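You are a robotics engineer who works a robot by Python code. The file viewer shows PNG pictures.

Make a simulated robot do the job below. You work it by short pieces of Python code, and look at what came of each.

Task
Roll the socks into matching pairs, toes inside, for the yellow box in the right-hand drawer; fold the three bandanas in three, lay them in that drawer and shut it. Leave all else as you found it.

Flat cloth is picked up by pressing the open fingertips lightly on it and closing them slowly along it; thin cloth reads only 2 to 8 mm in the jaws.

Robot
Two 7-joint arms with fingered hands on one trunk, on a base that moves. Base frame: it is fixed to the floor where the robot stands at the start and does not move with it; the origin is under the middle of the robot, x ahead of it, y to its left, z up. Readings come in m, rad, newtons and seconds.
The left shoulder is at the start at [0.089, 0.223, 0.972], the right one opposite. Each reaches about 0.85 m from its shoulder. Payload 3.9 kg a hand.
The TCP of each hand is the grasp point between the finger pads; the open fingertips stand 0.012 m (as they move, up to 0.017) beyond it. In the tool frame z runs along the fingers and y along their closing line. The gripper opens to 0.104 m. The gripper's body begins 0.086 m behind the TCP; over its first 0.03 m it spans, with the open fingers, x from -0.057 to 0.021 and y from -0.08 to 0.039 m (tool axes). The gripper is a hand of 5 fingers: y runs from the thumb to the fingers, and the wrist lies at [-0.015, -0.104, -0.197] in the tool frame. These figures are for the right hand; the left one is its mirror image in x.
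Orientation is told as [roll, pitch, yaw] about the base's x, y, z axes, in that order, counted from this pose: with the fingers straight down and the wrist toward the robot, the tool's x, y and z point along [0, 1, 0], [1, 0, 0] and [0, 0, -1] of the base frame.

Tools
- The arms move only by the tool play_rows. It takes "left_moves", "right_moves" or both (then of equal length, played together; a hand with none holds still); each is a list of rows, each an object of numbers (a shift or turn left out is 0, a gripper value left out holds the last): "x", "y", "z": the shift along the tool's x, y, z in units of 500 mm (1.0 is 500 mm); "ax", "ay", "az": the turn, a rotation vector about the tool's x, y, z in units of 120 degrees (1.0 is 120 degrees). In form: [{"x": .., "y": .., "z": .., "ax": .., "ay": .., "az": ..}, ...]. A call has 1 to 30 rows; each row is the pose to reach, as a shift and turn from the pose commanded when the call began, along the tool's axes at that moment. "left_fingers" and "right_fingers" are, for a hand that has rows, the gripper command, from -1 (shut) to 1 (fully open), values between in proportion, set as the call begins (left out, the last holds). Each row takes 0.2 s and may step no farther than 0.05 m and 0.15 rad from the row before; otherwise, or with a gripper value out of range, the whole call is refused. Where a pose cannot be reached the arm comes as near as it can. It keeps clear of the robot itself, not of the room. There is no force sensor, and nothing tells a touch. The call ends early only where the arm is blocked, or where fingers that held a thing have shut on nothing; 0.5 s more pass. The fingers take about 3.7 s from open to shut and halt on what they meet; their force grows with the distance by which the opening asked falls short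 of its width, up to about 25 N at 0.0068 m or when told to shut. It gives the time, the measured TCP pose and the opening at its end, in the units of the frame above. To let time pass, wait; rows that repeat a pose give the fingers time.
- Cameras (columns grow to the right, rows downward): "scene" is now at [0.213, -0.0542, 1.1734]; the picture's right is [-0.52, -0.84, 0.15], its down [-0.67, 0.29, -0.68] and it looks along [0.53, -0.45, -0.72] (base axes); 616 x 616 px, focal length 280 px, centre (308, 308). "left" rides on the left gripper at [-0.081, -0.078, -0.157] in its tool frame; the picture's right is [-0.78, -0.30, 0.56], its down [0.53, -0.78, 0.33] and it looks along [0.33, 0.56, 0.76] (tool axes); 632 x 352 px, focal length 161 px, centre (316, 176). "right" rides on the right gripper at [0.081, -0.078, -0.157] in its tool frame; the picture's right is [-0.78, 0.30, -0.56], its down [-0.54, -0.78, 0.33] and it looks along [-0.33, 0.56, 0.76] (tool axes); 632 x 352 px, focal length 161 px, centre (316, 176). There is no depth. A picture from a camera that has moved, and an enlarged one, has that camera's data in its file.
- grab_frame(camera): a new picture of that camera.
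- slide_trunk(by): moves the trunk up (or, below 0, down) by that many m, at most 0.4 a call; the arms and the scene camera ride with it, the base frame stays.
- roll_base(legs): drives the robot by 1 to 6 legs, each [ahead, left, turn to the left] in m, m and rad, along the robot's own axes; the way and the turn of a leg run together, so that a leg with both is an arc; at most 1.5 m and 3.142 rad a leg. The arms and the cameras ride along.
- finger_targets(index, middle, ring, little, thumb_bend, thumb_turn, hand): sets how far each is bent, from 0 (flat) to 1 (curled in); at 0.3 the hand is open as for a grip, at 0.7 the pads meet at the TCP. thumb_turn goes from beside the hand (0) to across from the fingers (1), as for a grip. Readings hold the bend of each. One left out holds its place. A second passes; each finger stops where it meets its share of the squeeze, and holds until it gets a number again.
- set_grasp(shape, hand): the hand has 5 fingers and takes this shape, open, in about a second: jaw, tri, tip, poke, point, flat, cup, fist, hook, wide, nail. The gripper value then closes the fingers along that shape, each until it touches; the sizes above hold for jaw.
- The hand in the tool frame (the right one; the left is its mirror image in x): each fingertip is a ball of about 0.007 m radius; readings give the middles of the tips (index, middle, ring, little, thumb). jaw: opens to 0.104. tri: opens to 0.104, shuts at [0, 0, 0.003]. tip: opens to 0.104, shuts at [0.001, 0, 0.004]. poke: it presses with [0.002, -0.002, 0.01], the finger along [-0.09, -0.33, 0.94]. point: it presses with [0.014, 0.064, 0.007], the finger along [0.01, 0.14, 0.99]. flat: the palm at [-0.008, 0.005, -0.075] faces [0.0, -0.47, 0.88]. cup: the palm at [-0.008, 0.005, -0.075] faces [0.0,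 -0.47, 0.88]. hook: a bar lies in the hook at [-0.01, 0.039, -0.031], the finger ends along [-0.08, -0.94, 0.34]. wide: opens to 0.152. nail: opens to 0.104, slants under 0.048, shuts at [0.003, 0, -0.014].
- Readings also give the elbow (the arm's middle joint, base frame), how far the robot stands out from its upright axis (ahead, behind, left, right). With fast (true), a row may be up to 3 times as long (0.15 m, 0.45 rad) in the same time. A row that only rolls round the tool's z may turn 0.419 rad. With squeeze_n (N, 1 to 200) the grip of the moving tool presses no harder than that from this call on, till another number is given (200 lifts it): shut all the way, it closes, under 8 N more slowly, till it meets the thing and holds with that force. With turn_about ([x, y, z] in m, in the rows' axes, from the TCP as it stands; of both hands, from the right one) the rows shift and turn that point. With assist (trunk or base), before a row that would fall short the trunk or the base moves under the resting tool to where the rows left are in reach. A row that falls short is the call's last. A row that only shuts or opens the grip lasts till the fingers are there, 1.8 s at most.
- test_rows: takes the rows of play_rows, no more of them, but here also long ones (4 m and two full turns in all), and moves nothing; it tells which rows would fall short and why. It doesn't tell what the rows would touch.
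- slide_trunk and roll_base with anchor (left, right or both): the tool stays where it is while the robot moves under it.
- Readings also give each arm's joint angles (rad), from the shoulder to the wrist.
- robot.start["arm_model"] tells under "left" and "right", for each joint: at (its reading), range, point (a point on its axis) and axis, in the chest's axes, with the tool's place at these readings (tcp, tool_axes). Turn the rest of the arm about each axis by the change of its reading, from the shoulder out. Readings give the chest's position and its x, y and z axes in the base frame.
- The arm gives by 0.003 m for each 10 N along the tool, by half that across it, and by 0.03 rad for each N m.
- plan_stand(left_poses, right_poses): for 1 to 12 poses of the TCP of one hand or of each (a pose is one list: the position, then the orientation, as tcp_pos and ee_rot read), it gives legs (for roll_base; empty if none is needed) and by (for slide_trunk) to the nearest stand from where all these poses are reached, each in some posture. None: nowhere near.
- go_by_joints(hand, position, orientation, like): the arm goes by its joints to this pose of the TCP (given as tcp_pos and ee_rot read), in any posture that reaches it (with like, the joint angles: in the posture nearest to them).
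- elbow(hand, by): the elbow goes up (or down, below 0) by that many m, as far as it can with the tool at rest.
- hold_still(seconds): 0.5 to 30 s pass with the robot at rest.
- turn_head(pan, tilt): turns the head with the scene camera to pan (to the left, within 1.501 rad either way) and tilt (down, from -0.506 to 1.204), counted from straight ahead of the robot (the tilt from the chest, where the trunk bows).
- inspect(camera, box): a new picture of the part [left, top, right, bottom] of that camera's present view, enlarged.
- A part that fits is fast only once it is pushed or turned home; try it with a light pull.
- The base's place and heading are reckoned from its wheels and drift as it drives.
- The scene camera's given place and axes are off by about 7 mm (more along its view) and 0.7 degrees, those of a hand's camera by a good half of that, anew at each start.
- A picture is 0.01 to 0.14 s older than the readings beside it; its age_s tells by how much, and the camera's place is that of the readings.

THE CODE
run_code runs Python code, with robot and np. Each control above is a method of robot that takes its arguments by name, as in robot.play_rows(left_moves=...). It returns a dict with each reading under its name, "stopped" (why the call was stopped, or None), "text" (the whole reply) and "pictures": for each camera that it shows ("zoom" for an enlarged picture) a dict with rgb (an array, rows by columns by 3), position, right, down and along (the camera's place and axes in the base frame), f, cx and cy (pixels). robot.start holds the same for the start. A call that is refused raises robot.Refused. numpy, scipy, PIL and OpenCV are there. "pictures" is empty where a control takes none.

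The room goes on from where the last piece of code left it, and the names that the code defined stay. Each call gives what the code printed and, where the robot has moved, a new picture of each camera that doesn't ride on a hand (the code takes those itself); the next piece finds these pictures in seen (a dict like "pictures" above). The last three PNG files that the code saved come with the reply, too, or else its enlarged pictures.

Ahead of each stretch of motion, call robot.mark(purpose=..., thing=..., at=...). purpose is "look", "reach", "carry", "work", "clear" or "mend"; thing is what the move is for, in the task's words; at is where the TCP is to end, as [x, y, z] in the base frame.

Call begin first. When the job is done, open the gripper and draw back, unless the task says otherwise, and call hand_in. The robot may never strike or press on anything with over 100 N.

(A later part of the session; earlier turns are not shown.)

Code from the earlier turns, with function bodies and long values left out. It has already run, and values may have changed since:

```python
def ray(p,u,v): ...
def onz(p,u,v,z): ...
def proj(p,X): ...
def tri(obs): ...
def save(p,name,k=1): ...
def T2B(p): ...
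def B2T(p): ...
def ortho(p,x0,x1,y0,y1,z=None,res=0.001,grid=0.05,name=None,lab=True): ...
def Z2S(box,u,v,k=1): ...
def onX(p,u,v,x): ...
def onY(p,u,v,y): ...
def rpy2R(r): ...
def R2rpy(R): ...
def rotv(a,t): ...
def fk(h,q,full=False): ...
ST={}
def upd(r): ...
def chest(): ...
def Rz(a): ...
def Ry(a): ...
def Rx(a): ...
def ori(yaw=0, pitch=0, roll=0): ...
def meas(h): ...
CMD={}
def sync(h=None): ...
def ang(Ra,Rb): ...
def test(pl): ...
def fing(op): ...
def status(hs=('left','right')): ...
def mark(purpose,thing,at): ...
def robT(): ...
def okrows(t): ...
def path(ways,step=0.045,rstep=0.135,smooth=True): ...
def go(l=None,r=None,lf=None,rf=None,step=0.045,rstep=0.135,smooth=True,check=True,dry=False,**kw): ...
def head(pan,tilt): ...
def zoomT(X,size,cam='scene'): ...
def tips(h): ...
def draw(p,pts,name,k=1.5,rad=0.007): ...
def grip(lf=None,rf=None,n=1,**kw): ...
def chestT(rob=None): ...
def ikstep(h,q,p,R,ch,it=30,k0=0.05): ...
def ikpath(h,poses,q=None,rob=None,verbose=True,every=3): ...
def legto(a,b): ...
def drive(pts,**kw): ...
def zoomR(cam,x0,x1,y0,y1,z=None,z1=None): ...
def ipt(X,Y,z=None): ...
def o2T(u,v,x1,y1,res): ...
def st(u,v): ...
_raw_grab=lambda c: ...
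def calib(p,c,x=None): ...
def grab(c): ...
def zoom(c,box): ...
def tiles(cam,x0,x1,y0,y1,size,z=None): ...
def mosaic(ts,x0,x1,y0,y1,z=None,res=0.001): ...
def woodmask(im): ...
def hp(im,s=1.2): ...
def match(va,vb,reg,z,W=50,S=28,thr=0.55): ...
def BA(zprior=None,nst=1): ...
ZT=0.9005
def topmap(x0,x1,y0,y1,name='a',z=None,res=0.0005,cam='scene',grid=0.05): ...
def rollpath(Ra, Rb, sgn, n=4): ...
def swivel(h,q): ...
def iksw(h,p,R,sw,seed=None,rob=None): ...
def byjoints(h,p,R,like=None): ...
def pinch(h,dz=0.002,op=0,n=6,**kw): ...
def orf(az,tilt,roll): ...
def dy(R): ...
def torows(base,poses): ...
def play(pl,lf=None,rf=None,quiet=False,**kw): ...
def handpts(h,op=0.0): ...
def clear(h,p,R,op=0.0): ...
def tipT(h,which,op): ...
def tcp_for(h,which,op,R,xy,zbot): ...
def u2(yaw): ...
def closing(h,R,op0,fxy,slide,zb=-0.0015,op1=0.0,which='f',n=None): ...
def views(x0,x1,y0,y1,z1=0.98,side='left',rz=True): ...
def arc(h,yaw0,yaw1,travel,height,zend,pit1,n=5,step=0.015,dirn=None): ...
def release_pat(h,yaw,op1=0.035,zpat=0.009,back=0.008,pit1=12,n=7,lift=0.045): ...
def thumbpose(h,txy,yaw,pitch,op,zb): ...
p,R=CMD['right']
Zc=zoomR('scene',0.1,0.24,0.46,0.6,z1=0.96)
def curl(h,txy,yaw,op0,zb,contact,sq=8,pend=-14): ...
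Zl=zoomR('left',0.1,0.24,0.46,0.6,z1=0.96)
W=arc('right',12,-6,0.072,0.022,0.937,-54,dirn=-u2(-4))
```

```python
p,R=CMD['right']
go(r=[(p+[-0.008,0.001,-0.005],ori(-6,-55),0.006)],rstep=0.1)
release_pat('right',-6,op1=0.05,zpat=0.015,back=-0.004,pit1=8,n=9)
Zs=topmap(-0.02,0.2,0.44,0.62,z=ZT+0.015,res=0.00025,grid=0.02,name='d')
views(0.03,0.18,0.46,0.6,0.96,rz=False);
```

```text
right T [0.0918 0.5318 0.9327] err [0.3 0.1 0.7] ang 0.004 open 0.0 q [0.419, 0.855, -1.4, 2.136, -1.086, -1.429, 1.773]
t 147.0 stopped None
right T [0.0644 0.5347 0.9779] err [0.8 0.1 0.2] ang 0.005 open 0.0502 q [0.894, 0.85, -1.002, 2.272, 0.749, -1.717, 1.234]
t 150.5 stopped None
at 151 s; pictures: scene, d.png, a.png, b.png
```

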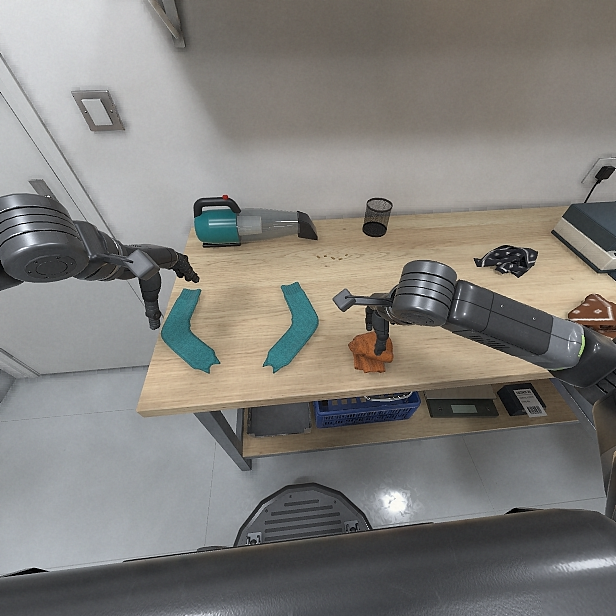

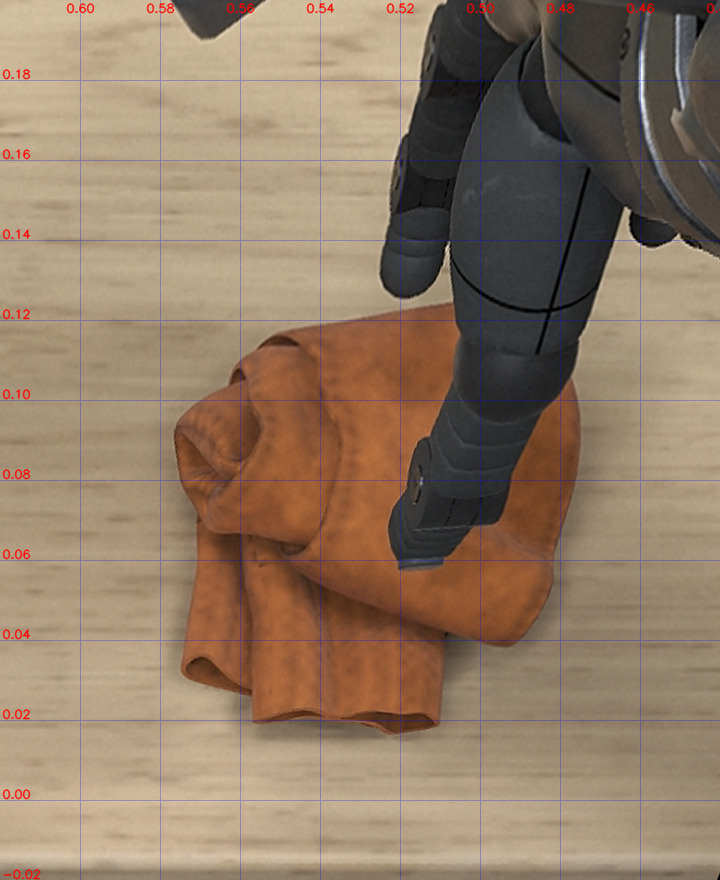

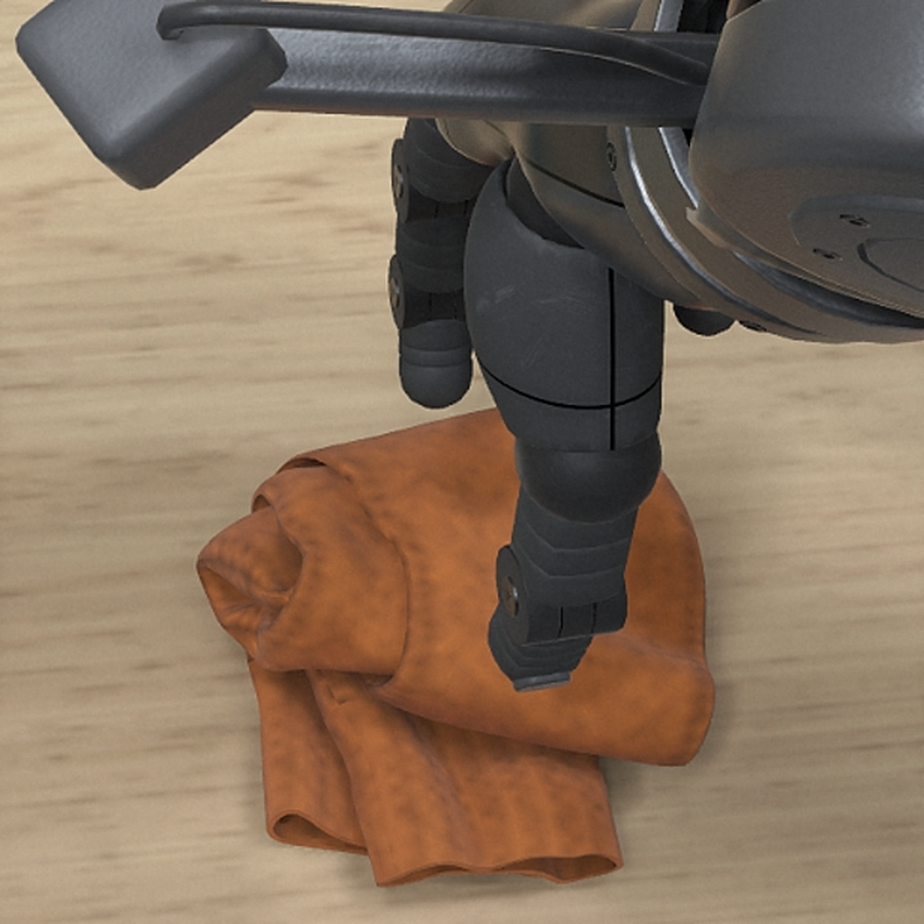

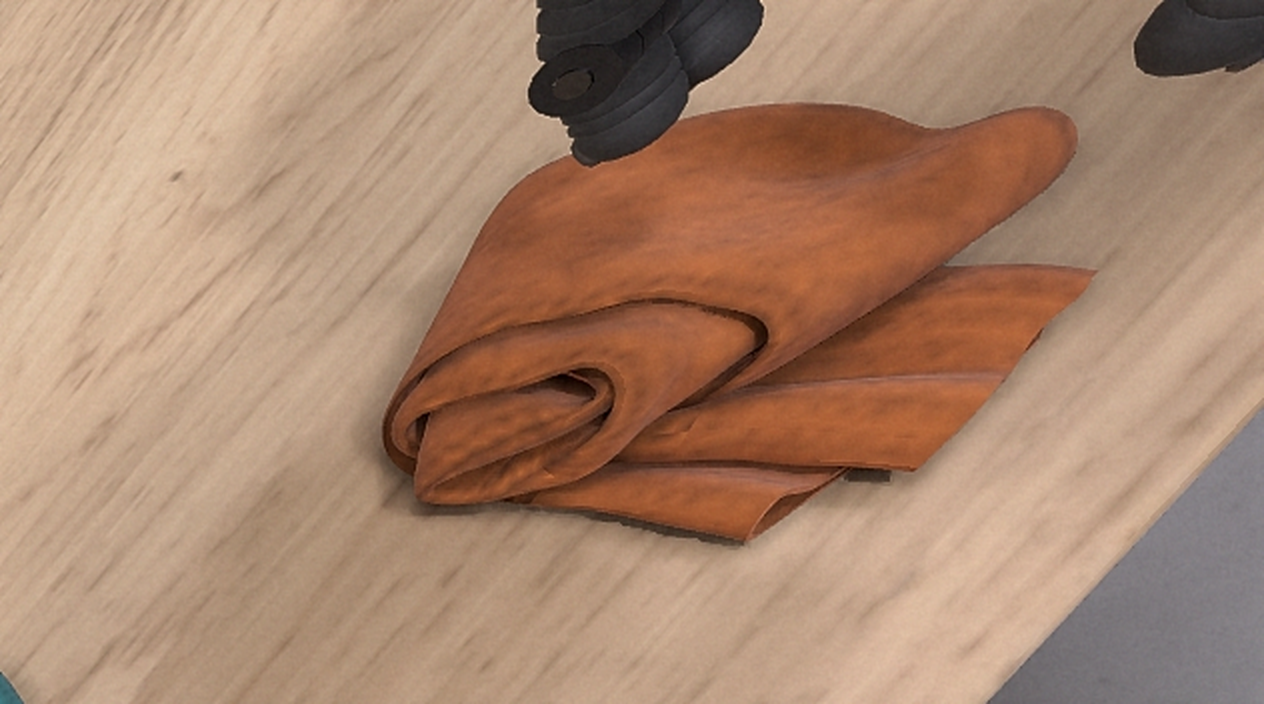

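```python
mark('work','orange socks, last turn onto the cuffs',[0.06,0.535,0.94])
curl('right',(0.071,0.531),2,0.05,0.010,0.04)
print(ST['right_fingertips'])
Zl=zoomR('left',0.02,0.16,0.46,0.6,z1=0.96); save(Zl,'d',1.6)
p,R=CMD['right']
W=[(p+[0.03,0,0.006],R,0.015),(p+[0.048,0,0.022],ori(0,-22),0.015),(p+[0.025,0.003,0.036],ori(-4,-36),0.015),(p+[-0.008,0.007,0.028],ori(-8,-50),0.015),(p+[-0.024,0.009,0.013],ori(-10,-57),0.012)]
go(r=W,rstep=0.1)
views(0.02,0.16,0.46,0.6,0.96,rz=False);
```

```text
right T [0.0836 0.5311 0.9288] err [ 0.1 -0.4  1.6] ang 0.006 open 0.0 q [0.62, 0.962, -1.107, 2.33, 0.124, -1.323, 1.26]
t 154.1 stopped None
[[0.0063, 0.0041, 0.0053], [-0.0105, 0.0055, 0.005], [-0.0268, 0.0048, 0.0015], [-0.0413, 0.0078, -0.0115], [-0.0002, -0.0175, 0.0032]]
right T [0.0596 0.5404 0.9408] err [ 0.1 -0.1  0.6] ang 0.006 open 0.0 q [0.25, 0.784, -1.304, 2.183, -1.216, -1.497, 1.674]
t 157.6 stopped None
at 159 s; pictures: scene, d.png, a.png, b.png
```

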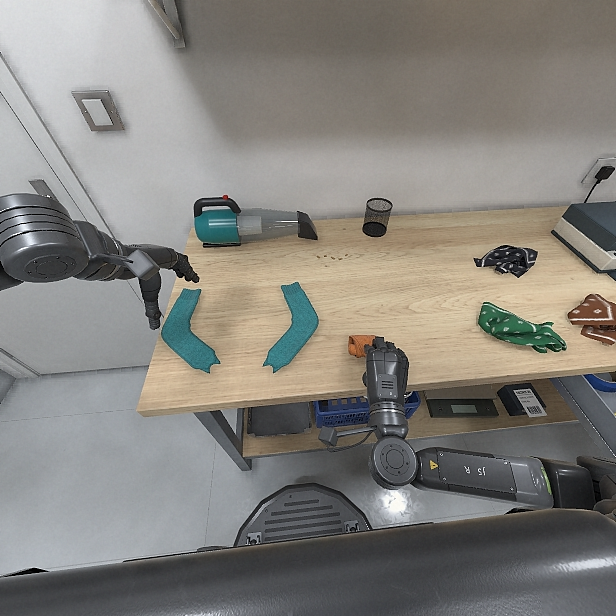

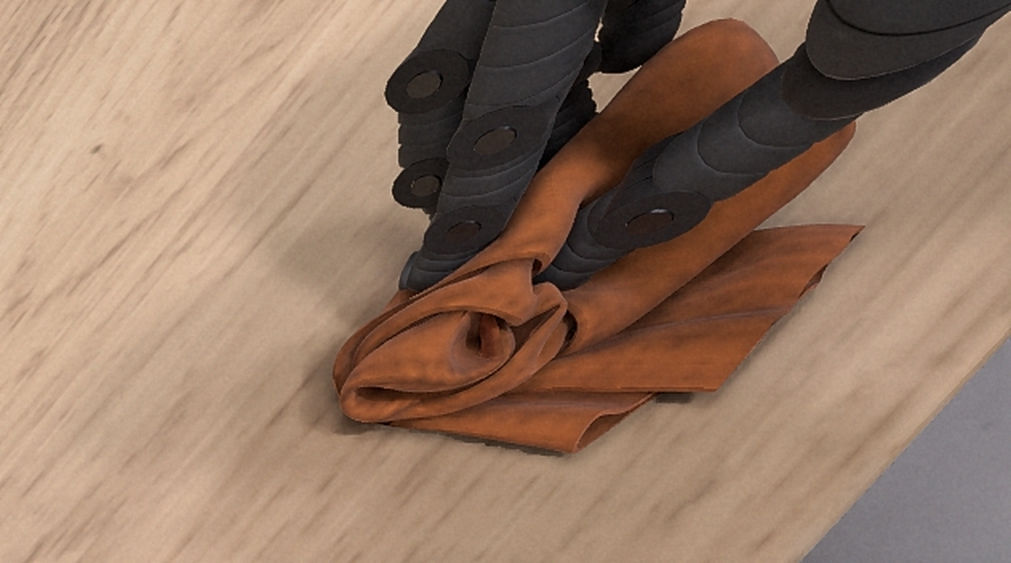

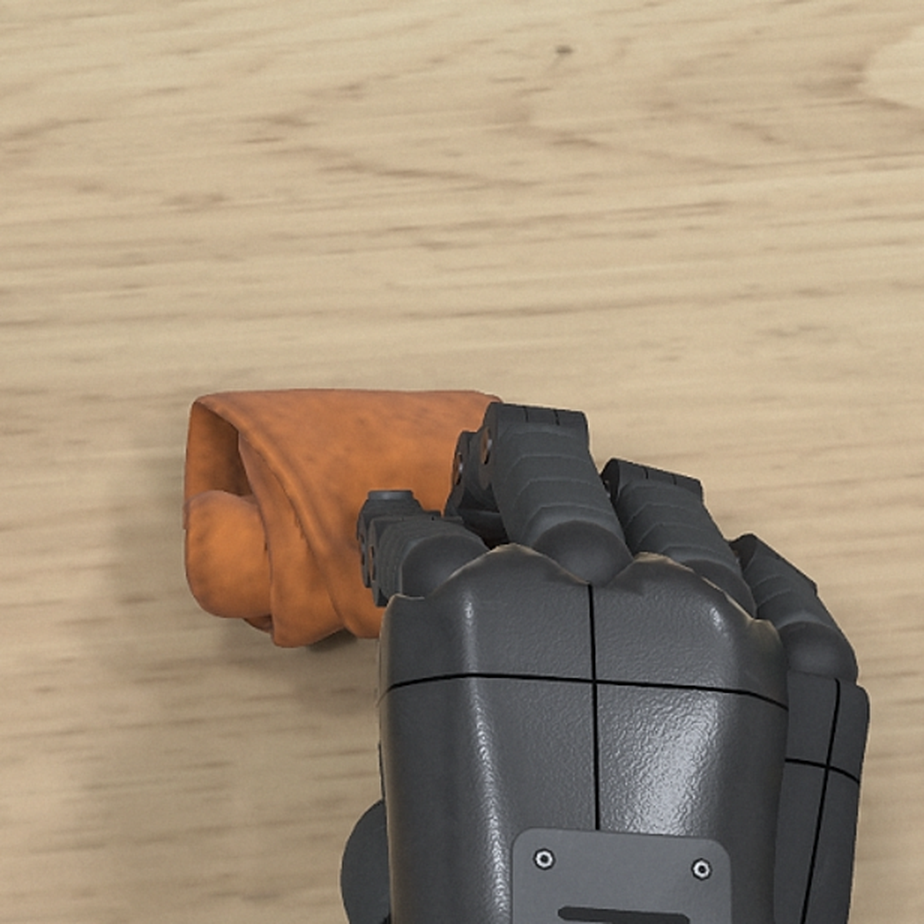

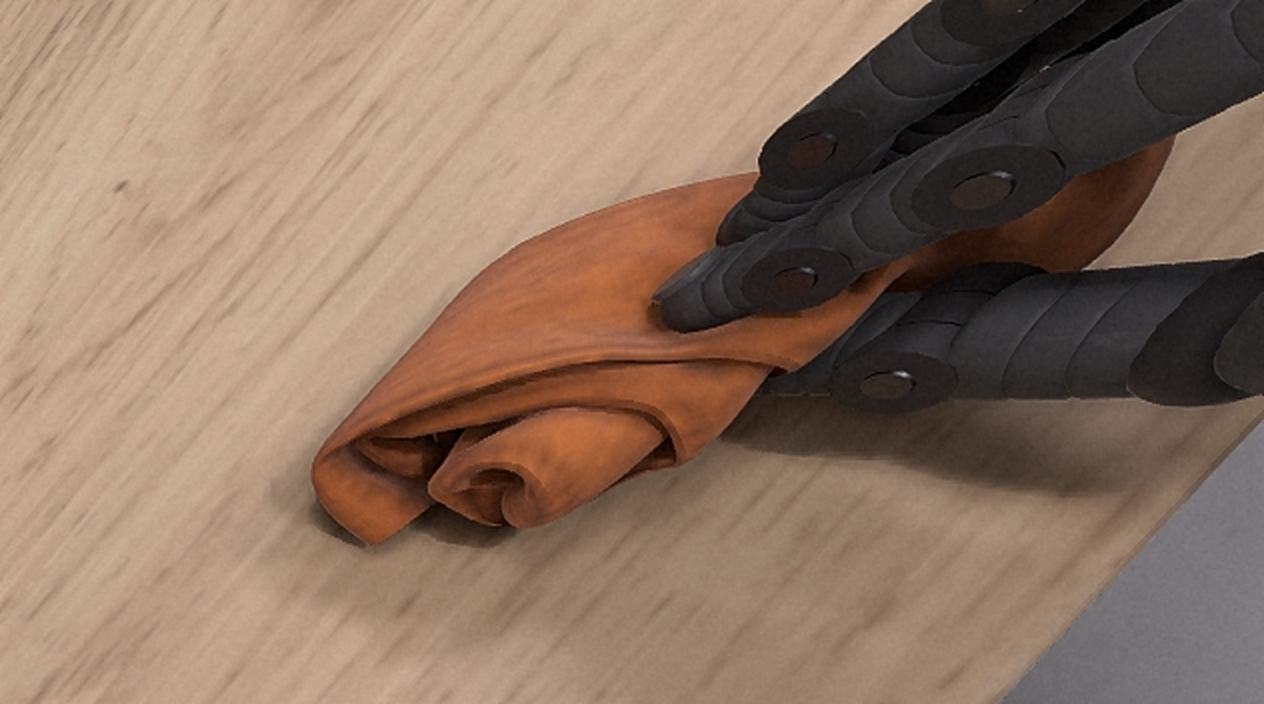

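```python
upd(robot.grab_frame(camera='scene')); status(); print(robT(),CMD['right'][0],ST['right_fingertips'])
views(0.02,0.16,0.46,0.6,0.96);
```

```text
left T [0.1167 0.9103 1.0807] err [-0.8  0.4  0.4] ang 0.003 open 0.1036 q [1.782, 1.082, -1.695, 2.154, -1.908, 1.082, -2.346]
right T [0.0596 0.5404 0.9408] err [ 0.1 -0.1  0.6] ang 0.006 open 0.0 q [0.25, 0.784, -1.304, 2.183, -1.216, -1.497, 1.674]
t 157.6 stopped None
[-0.3197  0.7194 -0.0038] [0.0596 0.5404 0.9402] [[0.0065, 0.0012, 0.0039], [-0.011, 0.0047, 0.0049], [-0.0262, 0.0003, 0.0002], [-0.0416, 0.0027, -0.013], [-0.0006, -0.0178, 0.0042]]
at 161 s; pictures: a.png, b.png, c.png
```

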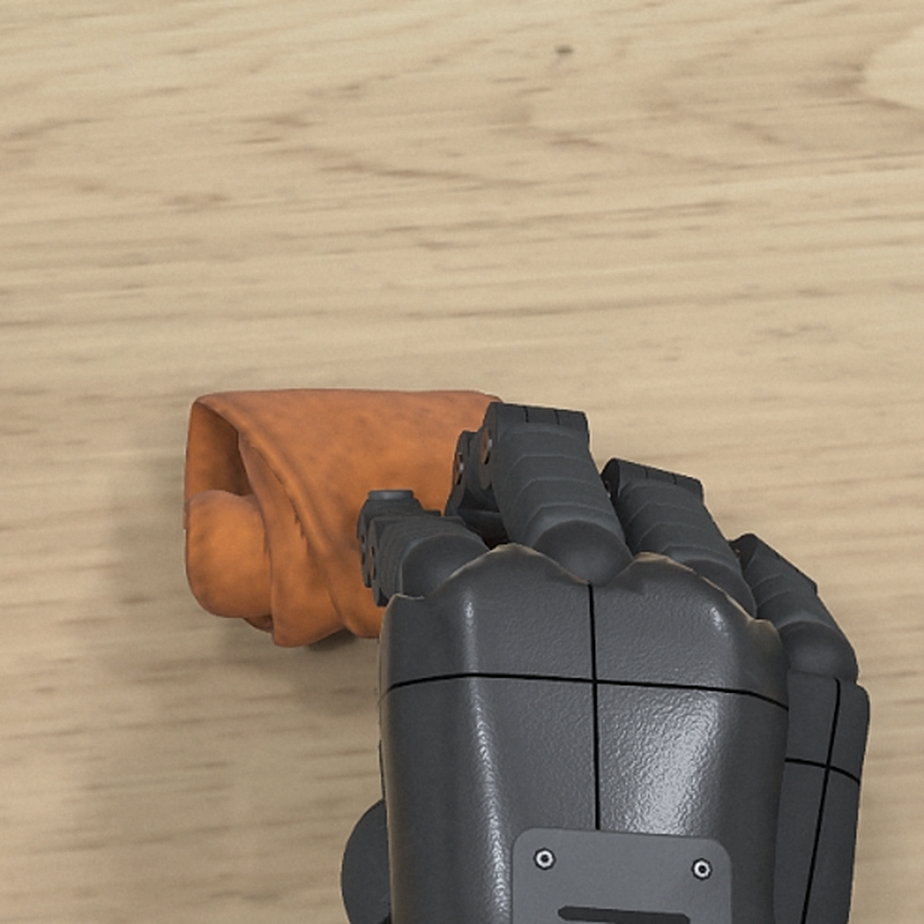

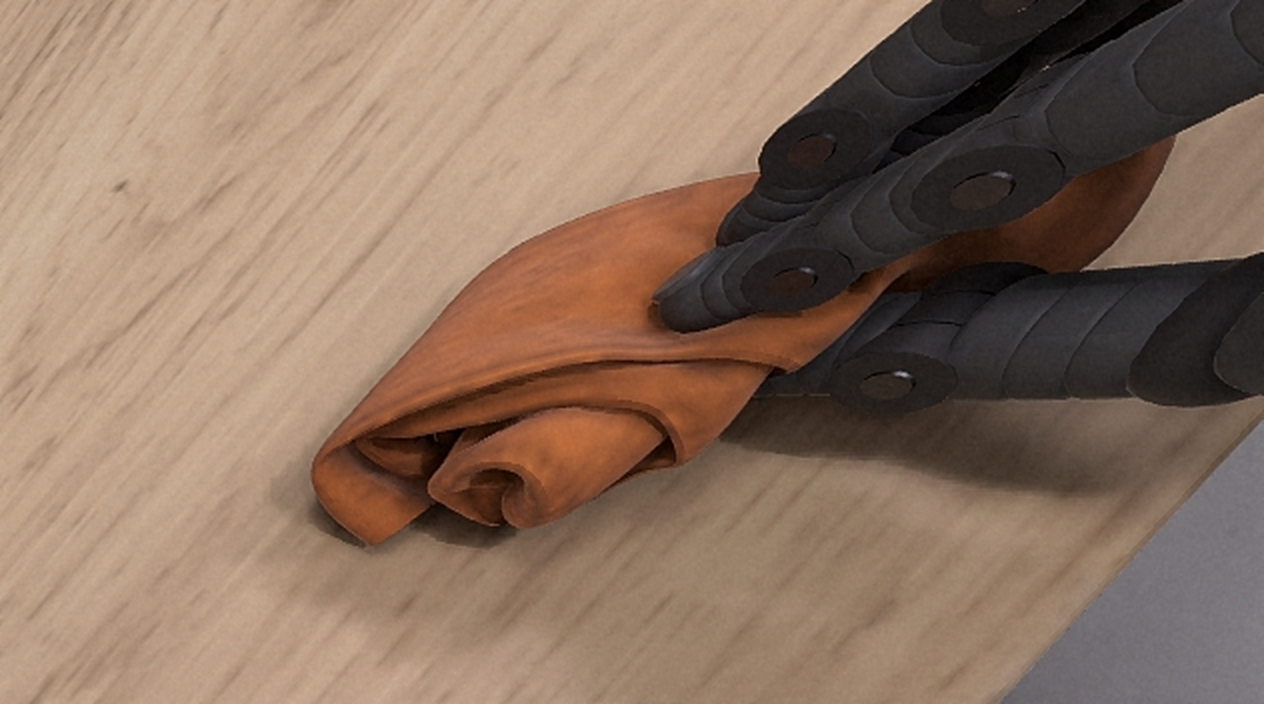

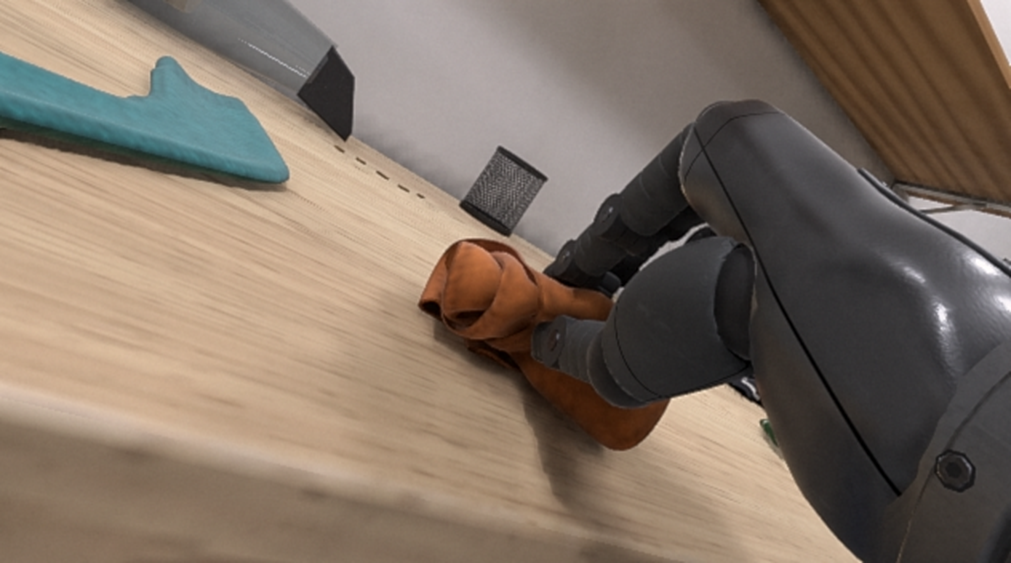

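```python
p,R=CMD['right']
mark('work','orange socks, tucking the cuffs under',[0.09,0.538,0.934])
go(r=[(p+[0.012,-0.001,-0.006],ori(-10,-54),0.008),(p+[0.034,-0.004,-0.006],ori(-10,-50),0.008)],rstep=0.1)
Zl=zoomR('left',0.04,0.18,0.46,0.6,z1=0.96); save(Zl,'e',1.6)
release_pat('right',-10,op1=0.06,zpat=0.017,back=0.008,pit1=6,n=10,lift=0.04)
Zs=topmap(0.0,0.22,0.44,0.62,z=ZT+0.018,res=0.00025,grid=0.02,name='d')
Zl=zoomR('left',0.04,0.18,0.46,0.6,z1=0.96); save(Zl,'b',2)
```

```text
right T [0.0939 0.5369 0.9347] err [0.3 0.4 0.5] ang 0.002 open 0.0 q [0.333, 0.782, -1.244, 2.178, -0.977, -1.438, 1.618]
t 162.1 stopped None
right T [0.0734 0.54   0.9743] err [ 0.4 -0.1  0.2] ang 0.003 open 0.0602 q [0.707, 0.707, -0.801, 2.255, 0.571, -1.855, 1.157]
t 166.3 stopped None
at 166 s; pictures: scene, e.png, d.png, b.png
```

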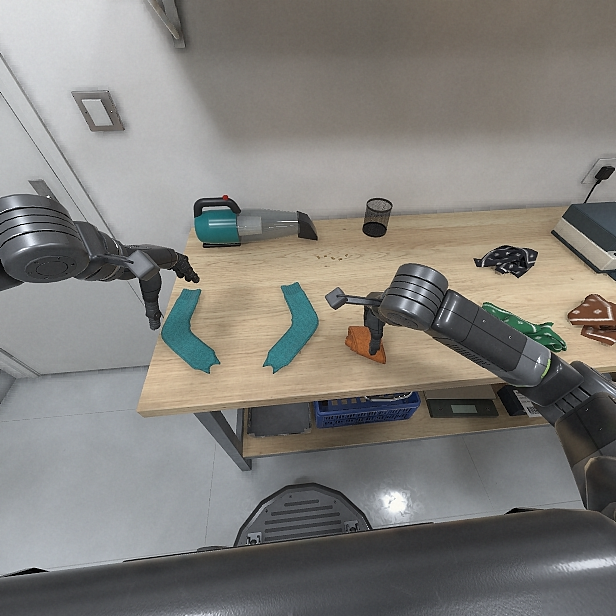

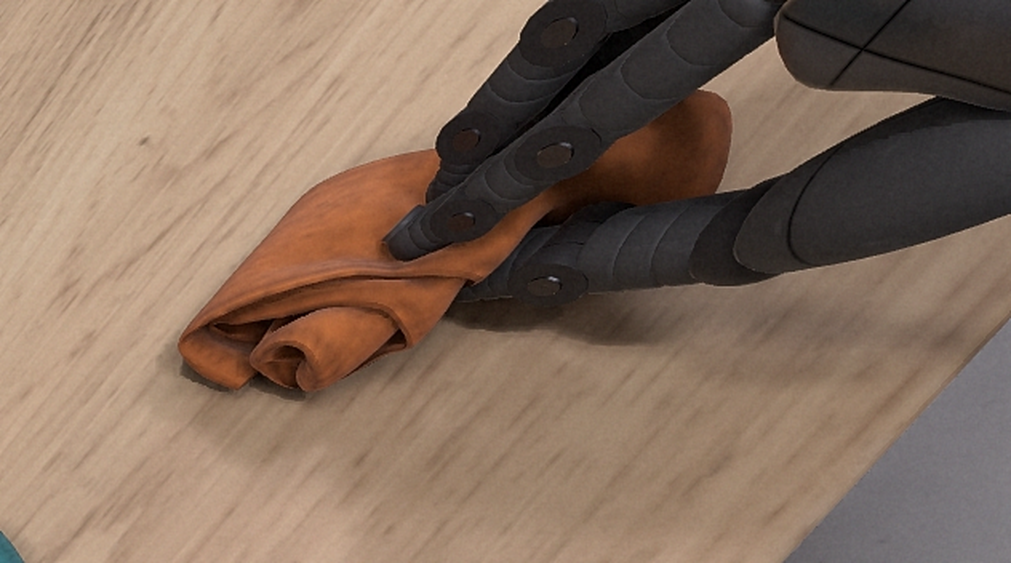

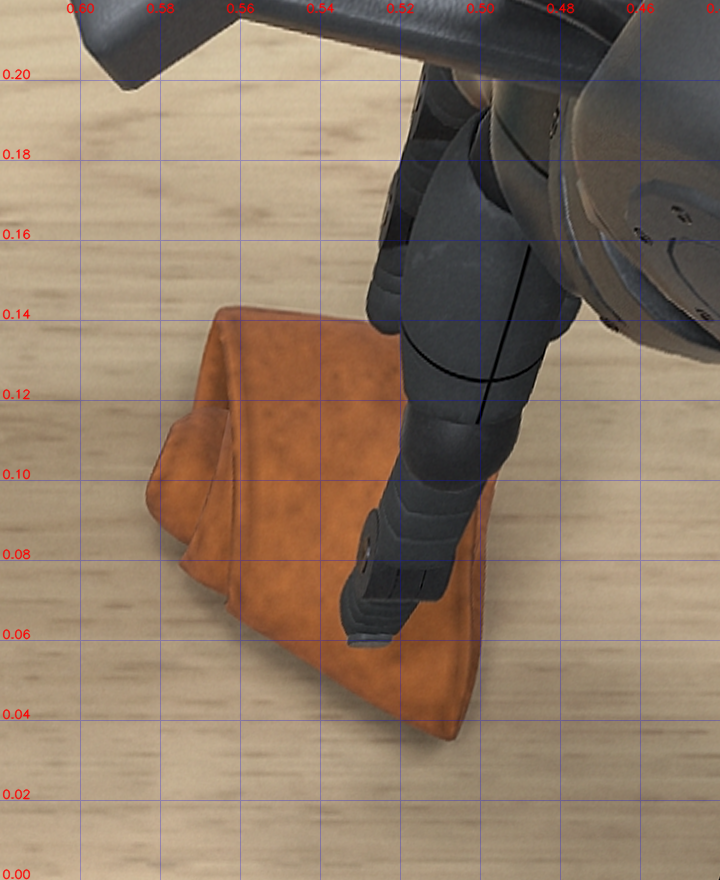

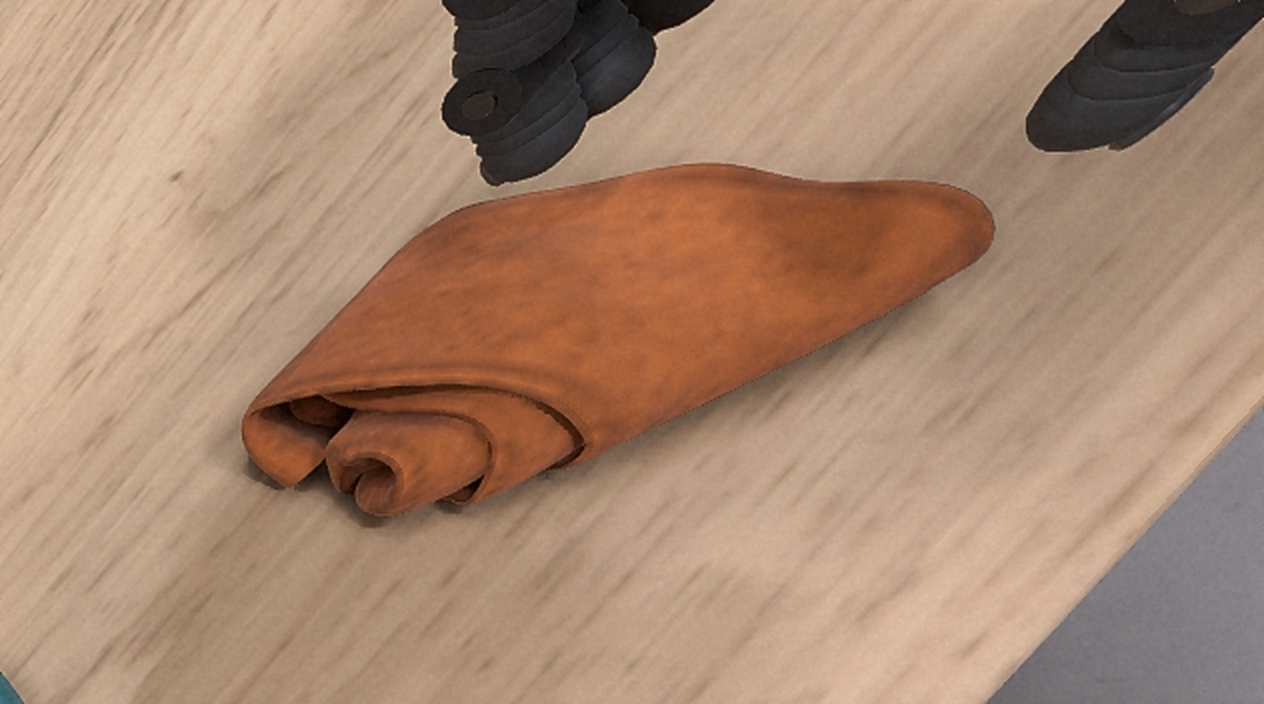

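```python
Zs=topmap(-0.03,0.37,0.6,1.05,z=ZT+0.005,res=0.0005)
Rg=ori(47,0)
for name,q0,sgn in [('as is, short way',None,-1),('unflipped, short way',[0.6,0.5,-0.6,2.2,0.2,-1.3,1.4],-1),('unflipped, long way',[0.6,0.5,-0.6,2.2,0.2,-1.3,1.4],1)]:
    Rh=orf(-15,38,180*sgn); Re=orf(-36,36,180*sgn)
    mids=[orf(47-62*t,45-7*t,180*sgn*t) for t in (0.25,0.5,0.75,1)]
    W=[([0.085,0.9,0.97],Rg),([0.085,0.9,0.912],Rg),([0.12,0.93,1.03],ori(47,-5)),([0.2,0.94,1.19],ori(47,-8))]+[([0.22+0.02*i,0.88-0.06*i,1.2],m) for i,m in enumerate(mids)]+[([0.19,0.72,1.05],Rh),([0.07,0.75,0.94],Re)]
    pl=path({'left':W}); print(name,len(pl['left'])); print(ikpath('left',pl['left'],q=q0,every=7)[1])
```

```text
as is, short way 43
0 [0.111 0.908 1.079] [ 1.77  1.05 -1.68  2.2  -2.    1.18 -2.14] err 0.000 0.000 elbow [-0.13  1.22  1.28] d 0.32
7 [0.085 0.9   0.991] [ 1.74  0.68 -1.96  2.2  -2.15  1.67 -0.89] err 0.000 0.000 elbow [-0.04  1.13  1.28] d 0.32
14 [0.153 0.936 1.106] [ 2.08  0.64 -2.04  1.99 -1.91  1.66 -1.04] err 0.000 0.000 elbow [-0.06  1.12  1.37] d 0.38
21 [0.221 0.877 1.2  ] [ 2.16  0.57 -1.93  1.81 -1.85  1.55 -0.6 ] err 0.000 0.000 elbow [-0.06  1.1   1.4 ] d 0.42
28 [0.252 0.785 1.2  ] [ 1.99  0.46 -1.77  1.75 -1.89  1.39  0.34] err 0.000 0.000 elbow [-0.03  1.07  1.36] d 0.44
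35 [0.266 0.703 1.174] [ 1.83  0.29 -1.65  1.59 -1.92  1.24  1.13] err 0.000 0.000 elbow [0.   1.02 1.32] d 0.47
42 [0.07 0.75 0.94] [ 1.36  0.64 -1.93  2.27 -2.66  1.09  1.33] err 0.000 0.000 elbow [-0.04  1.12  1.18] d 0.30
1.1072781157835758e-05
unflipped, short way 43
0 [0.111 0.908 1.079] [ 0.97  0.87 -0.72  2.2   0.96 -1.63  0.75] err 0.000 0.000 elbow [-0.11  1.18  1.13] d 0.32
7 [0.085 0.9   0.991] [ 1.65  0.7  -1.86  2.2   0.95 -1.73  2.21] err 0.000 0.000 elbow [-0.04  1.14  1.26] d 0.32
14 [0.153 0.936 1.106] [ 2.07  0.64 -2.03  1.99  1.22 -1.67  2.1 ] err 0.000 0.000 elbow [-0.06  1.12  1.37] d 0.38
21 [0.221 0.877 1.2  ] [ 2.12  0.58 -1.88  1.81  1.27 -1.58  2.53] err 0.000 0.000 elbow [-0.06  1.1   1.39] d 0.42
28 [0.252 0.785 1.2  ] [ 1.25  0.25 -0.79  1.75  0.54 -1.98  2.97] err 0.008 0.042 elbow [0.   1.01 1.16] d 0.44
35 [0.266 0.703 1.174] [ 0.91 -0.37 -0.14  1.61 -0.32 -1.92  2.97] err 0.075 0.169 elbow [-0.06  0.82  1.07] d 0.47
42 [0.07 0.75 0.94] [-0.09 -0.24 -0.29  2.27 -0.02 -1.67  2.71] err 0.000 0.000 elbow [-0.32  0.86  0.93] d 0.30
0.12526545783057877
unflipped, long way 55
0 [0.111 0.908 1.079] [ 0.97  0.87 -0.72  2.2   0.96 -1.63  0.75] err 0.000 0.000 elbow [-0.11  1.18  1.13] d 0.32
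7 [0.085 0.9   0.992] [ 1.65  0.71 -1.86  2.2   0.95 -1.73  2.2 ] err 0.000 0.000 elbow [-0.04  1.14  1.26] d 0.32
14 [0.152 0.936 1.103] [ 2.07  0.64 -2.03  2.    1.22 -1.67  2.11] err 0.000 0.000 elbow [-0.06  1.12  1.37] d 0.38
21 [0.214 0.907 1.199] [ 2.17  0.48 -1.97  1.65  1.31 -1.57  1.23] err 0.000 0.000 elbow [-0.06  1.08  1.41] d 0.46
28 [0.231 0.846 1.2  ] [ 2.09  0.34 -1.87  1.54  1.3  -1.46  0.35] err 0.000 0.000 elbow [-0.03  1.03  1.4 ] d 0.48
35 [0.25 0.79 1.2 ] [ 2.02  0.26 -1.8   1.53  1.28 -1.36 -0.51] err 0.000 0.000 elbow [-0.02  1.01  1.38] d 0.48
42 [0.271 0.728 1.2  ] [ 1.96  0.24 -1.75  1.52  1.29 -1.25 -1.43] err 0.000 0.000 elbow [-0.01  1.    1.36] d 0.48
49 [0.222 0.713 1.096] [ 1.78  0.35 -1.8   1.82  1.06 -1.18 -1.76] err 0.000 0.000 elbow [0.   1.03 1.3 ] d 0.42
54 [0.07 0.75 0.94] [ 1.38  0.64 -1.95  2.27  0.48 -1.09 -1.81] err 0.000 0.000 elbow [-0.04  1.12  1.18] d 0.30
6.282527011176385e-07
at 166 s; pictures: a.png
```

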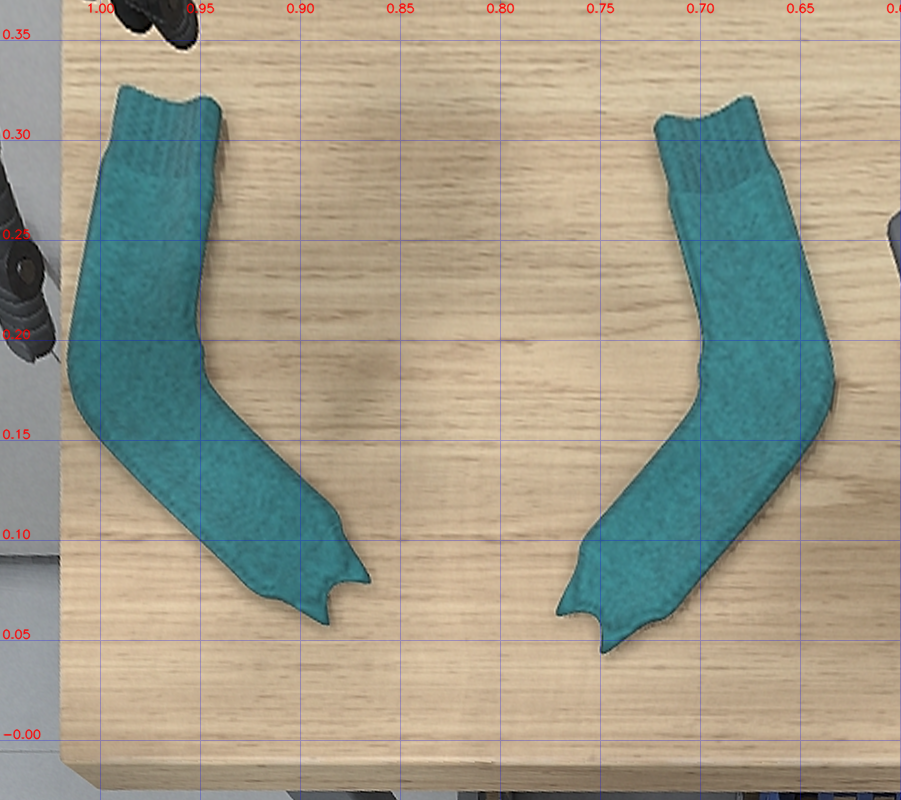

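```python
Rg=ori(43,0); P=np.array([0.074,0.881,0])+0.0277*u2(43)-0.002*u2(133); P[2]=0.911
mark('reach','teal sock (left one), toe',P)
go(l=[([P[0],P[1],0.965],Rg),([P[0],P[1],0.925],Rg,0.02),(P,Rg,0.007)],lf=0.04)
print(B2T(tips('left')))
pinch('left',0.0,n=8,squeeze_n=10)
print(ST['left_fingertips'])
mark('carry','teal sock onto its mate',[0.075,0.745,0.935])
go(l=[(P+[0.005,0.004,0.025],Rg,0.015),(P+[0.022,0.018,0.08],ori(43,-4),0.03)])
Zc=zoomT([0.12,0.92,0.95],110); save(Zc,'a',1.5)
Zl=zoom('left',[222,110,462,290]); save(Zl,'b',1.8)
```

```text
left T [0.0965 0.8986 0.9134] err [0.9 0.2 2.4] ang 0.005 open 0.0388 q [1.41, 0.667, -1.848, 2.068, -2.389, 1.709, -0.894]
t 169.5 stopped None
[[0.1196 0.912  0.91  ]
 [0.1095 0.9259 0.9097]
 [0.0987 0.9371 0.9132]
 [0.0893 0.9505 0.9257]
 [0.0758 0.8796 0.9101]]
left T [0.0967 0.8986 0.9138] err [1.1 0.2 2.8] ang 0.006 open 0.0 q [1.412, 0.668, -1.847, 2.068, -2.388, 1.709, -0.895]
t 173.3 stopped None
[[-0.0073, 0.0056, 0.0043], [0.0121, 0.003, 0.0038], [0.0268, 0.0006, 0.0013], [0.0421, 0.002, -0.0114], [-0.0004, -0.0066, 0.0033]]
left T [0.1168 0.9159 0.9918] err [-0.9 -0.5  0.8] ang 0.005 open 0.0 q [1.562, 0.71, -1.777, 2.115, -2.286, 1.806, -0.991]
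t 175.1 stopped None
at 175 s; pictures: scene, a.png, b.png
```

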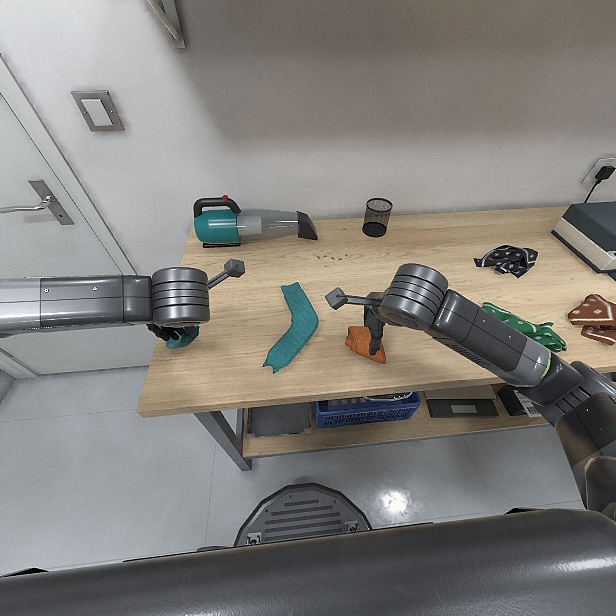

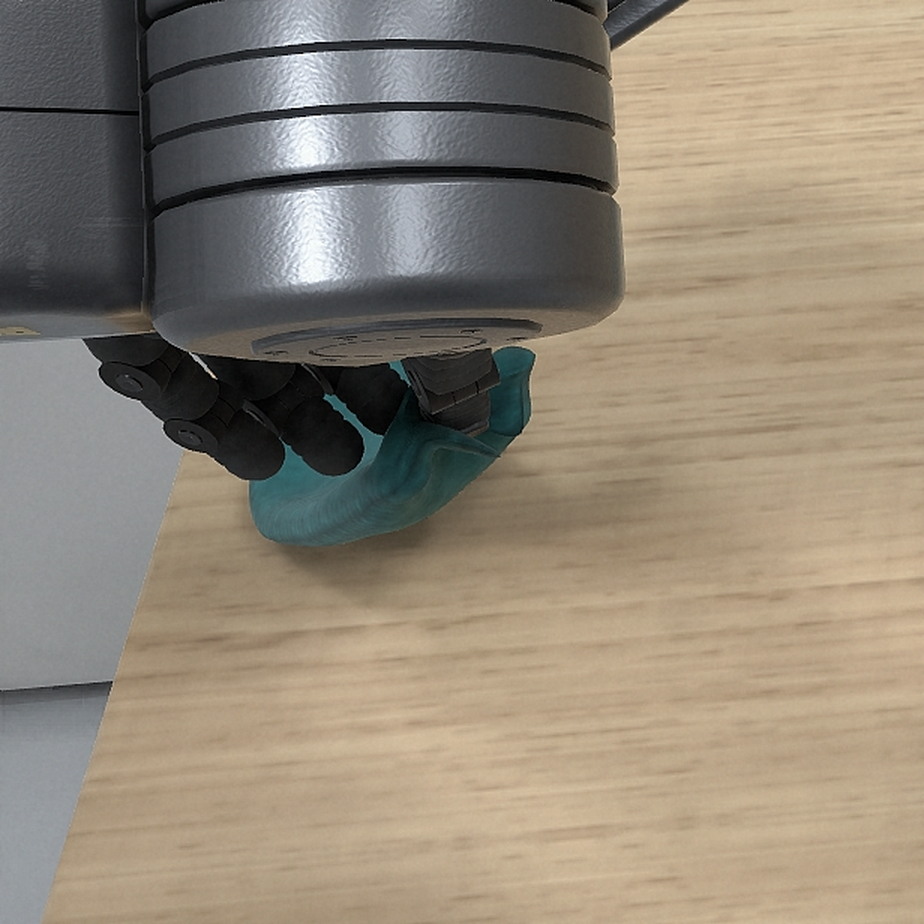

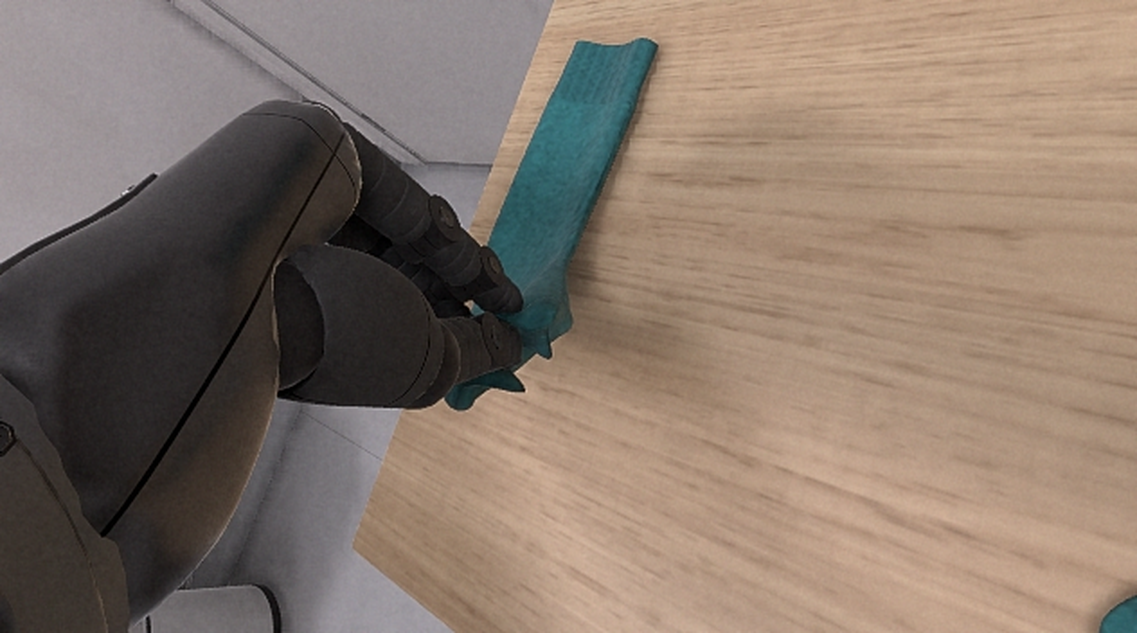

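```python
mids=[orf(47-62*t,45-7*t,-180*t) for t in (0.25,0.5,0.75,1)]
W=[([0.16,0.925,1.09],ori(45,-6)),([0.215,0.915,1.195],ori(47,-8))]+[([0.235+0.017*i,0.865-0.052*i,1.21],m) for i,m in enumerate(mids)]
go(l=W,step=0.035,rstep=0.12)
print(ST['left_fingertips'])
Zc=zoomT([0.29,0.71,1.04],170); save(Zc,'a',1.5)
Rr=grab('right'); save(Rr,'b',2)
Ll=grab('left'); save(Ll,'c',2)
```

```text
left T [0.2844 0.7083 1.2108] err [-1.6 -0.7  0.8] ang 0.004 open 0.0 q [1.644, 0.271, -1.292, 1.508, -2.066, 1.48, 0.932]
t 181.8 stopped None
[[-0.0069, 0.0047, 0.0043], [0.0122, 0.0038, 0.0045], [0.0268, 0.0006, 0.0013], [0.0421, 0.002, -0.0114], [0.0002, -0.0071, 0.0042]]
at 183 s; pictures: scene, a.png, b.png, c.png
```

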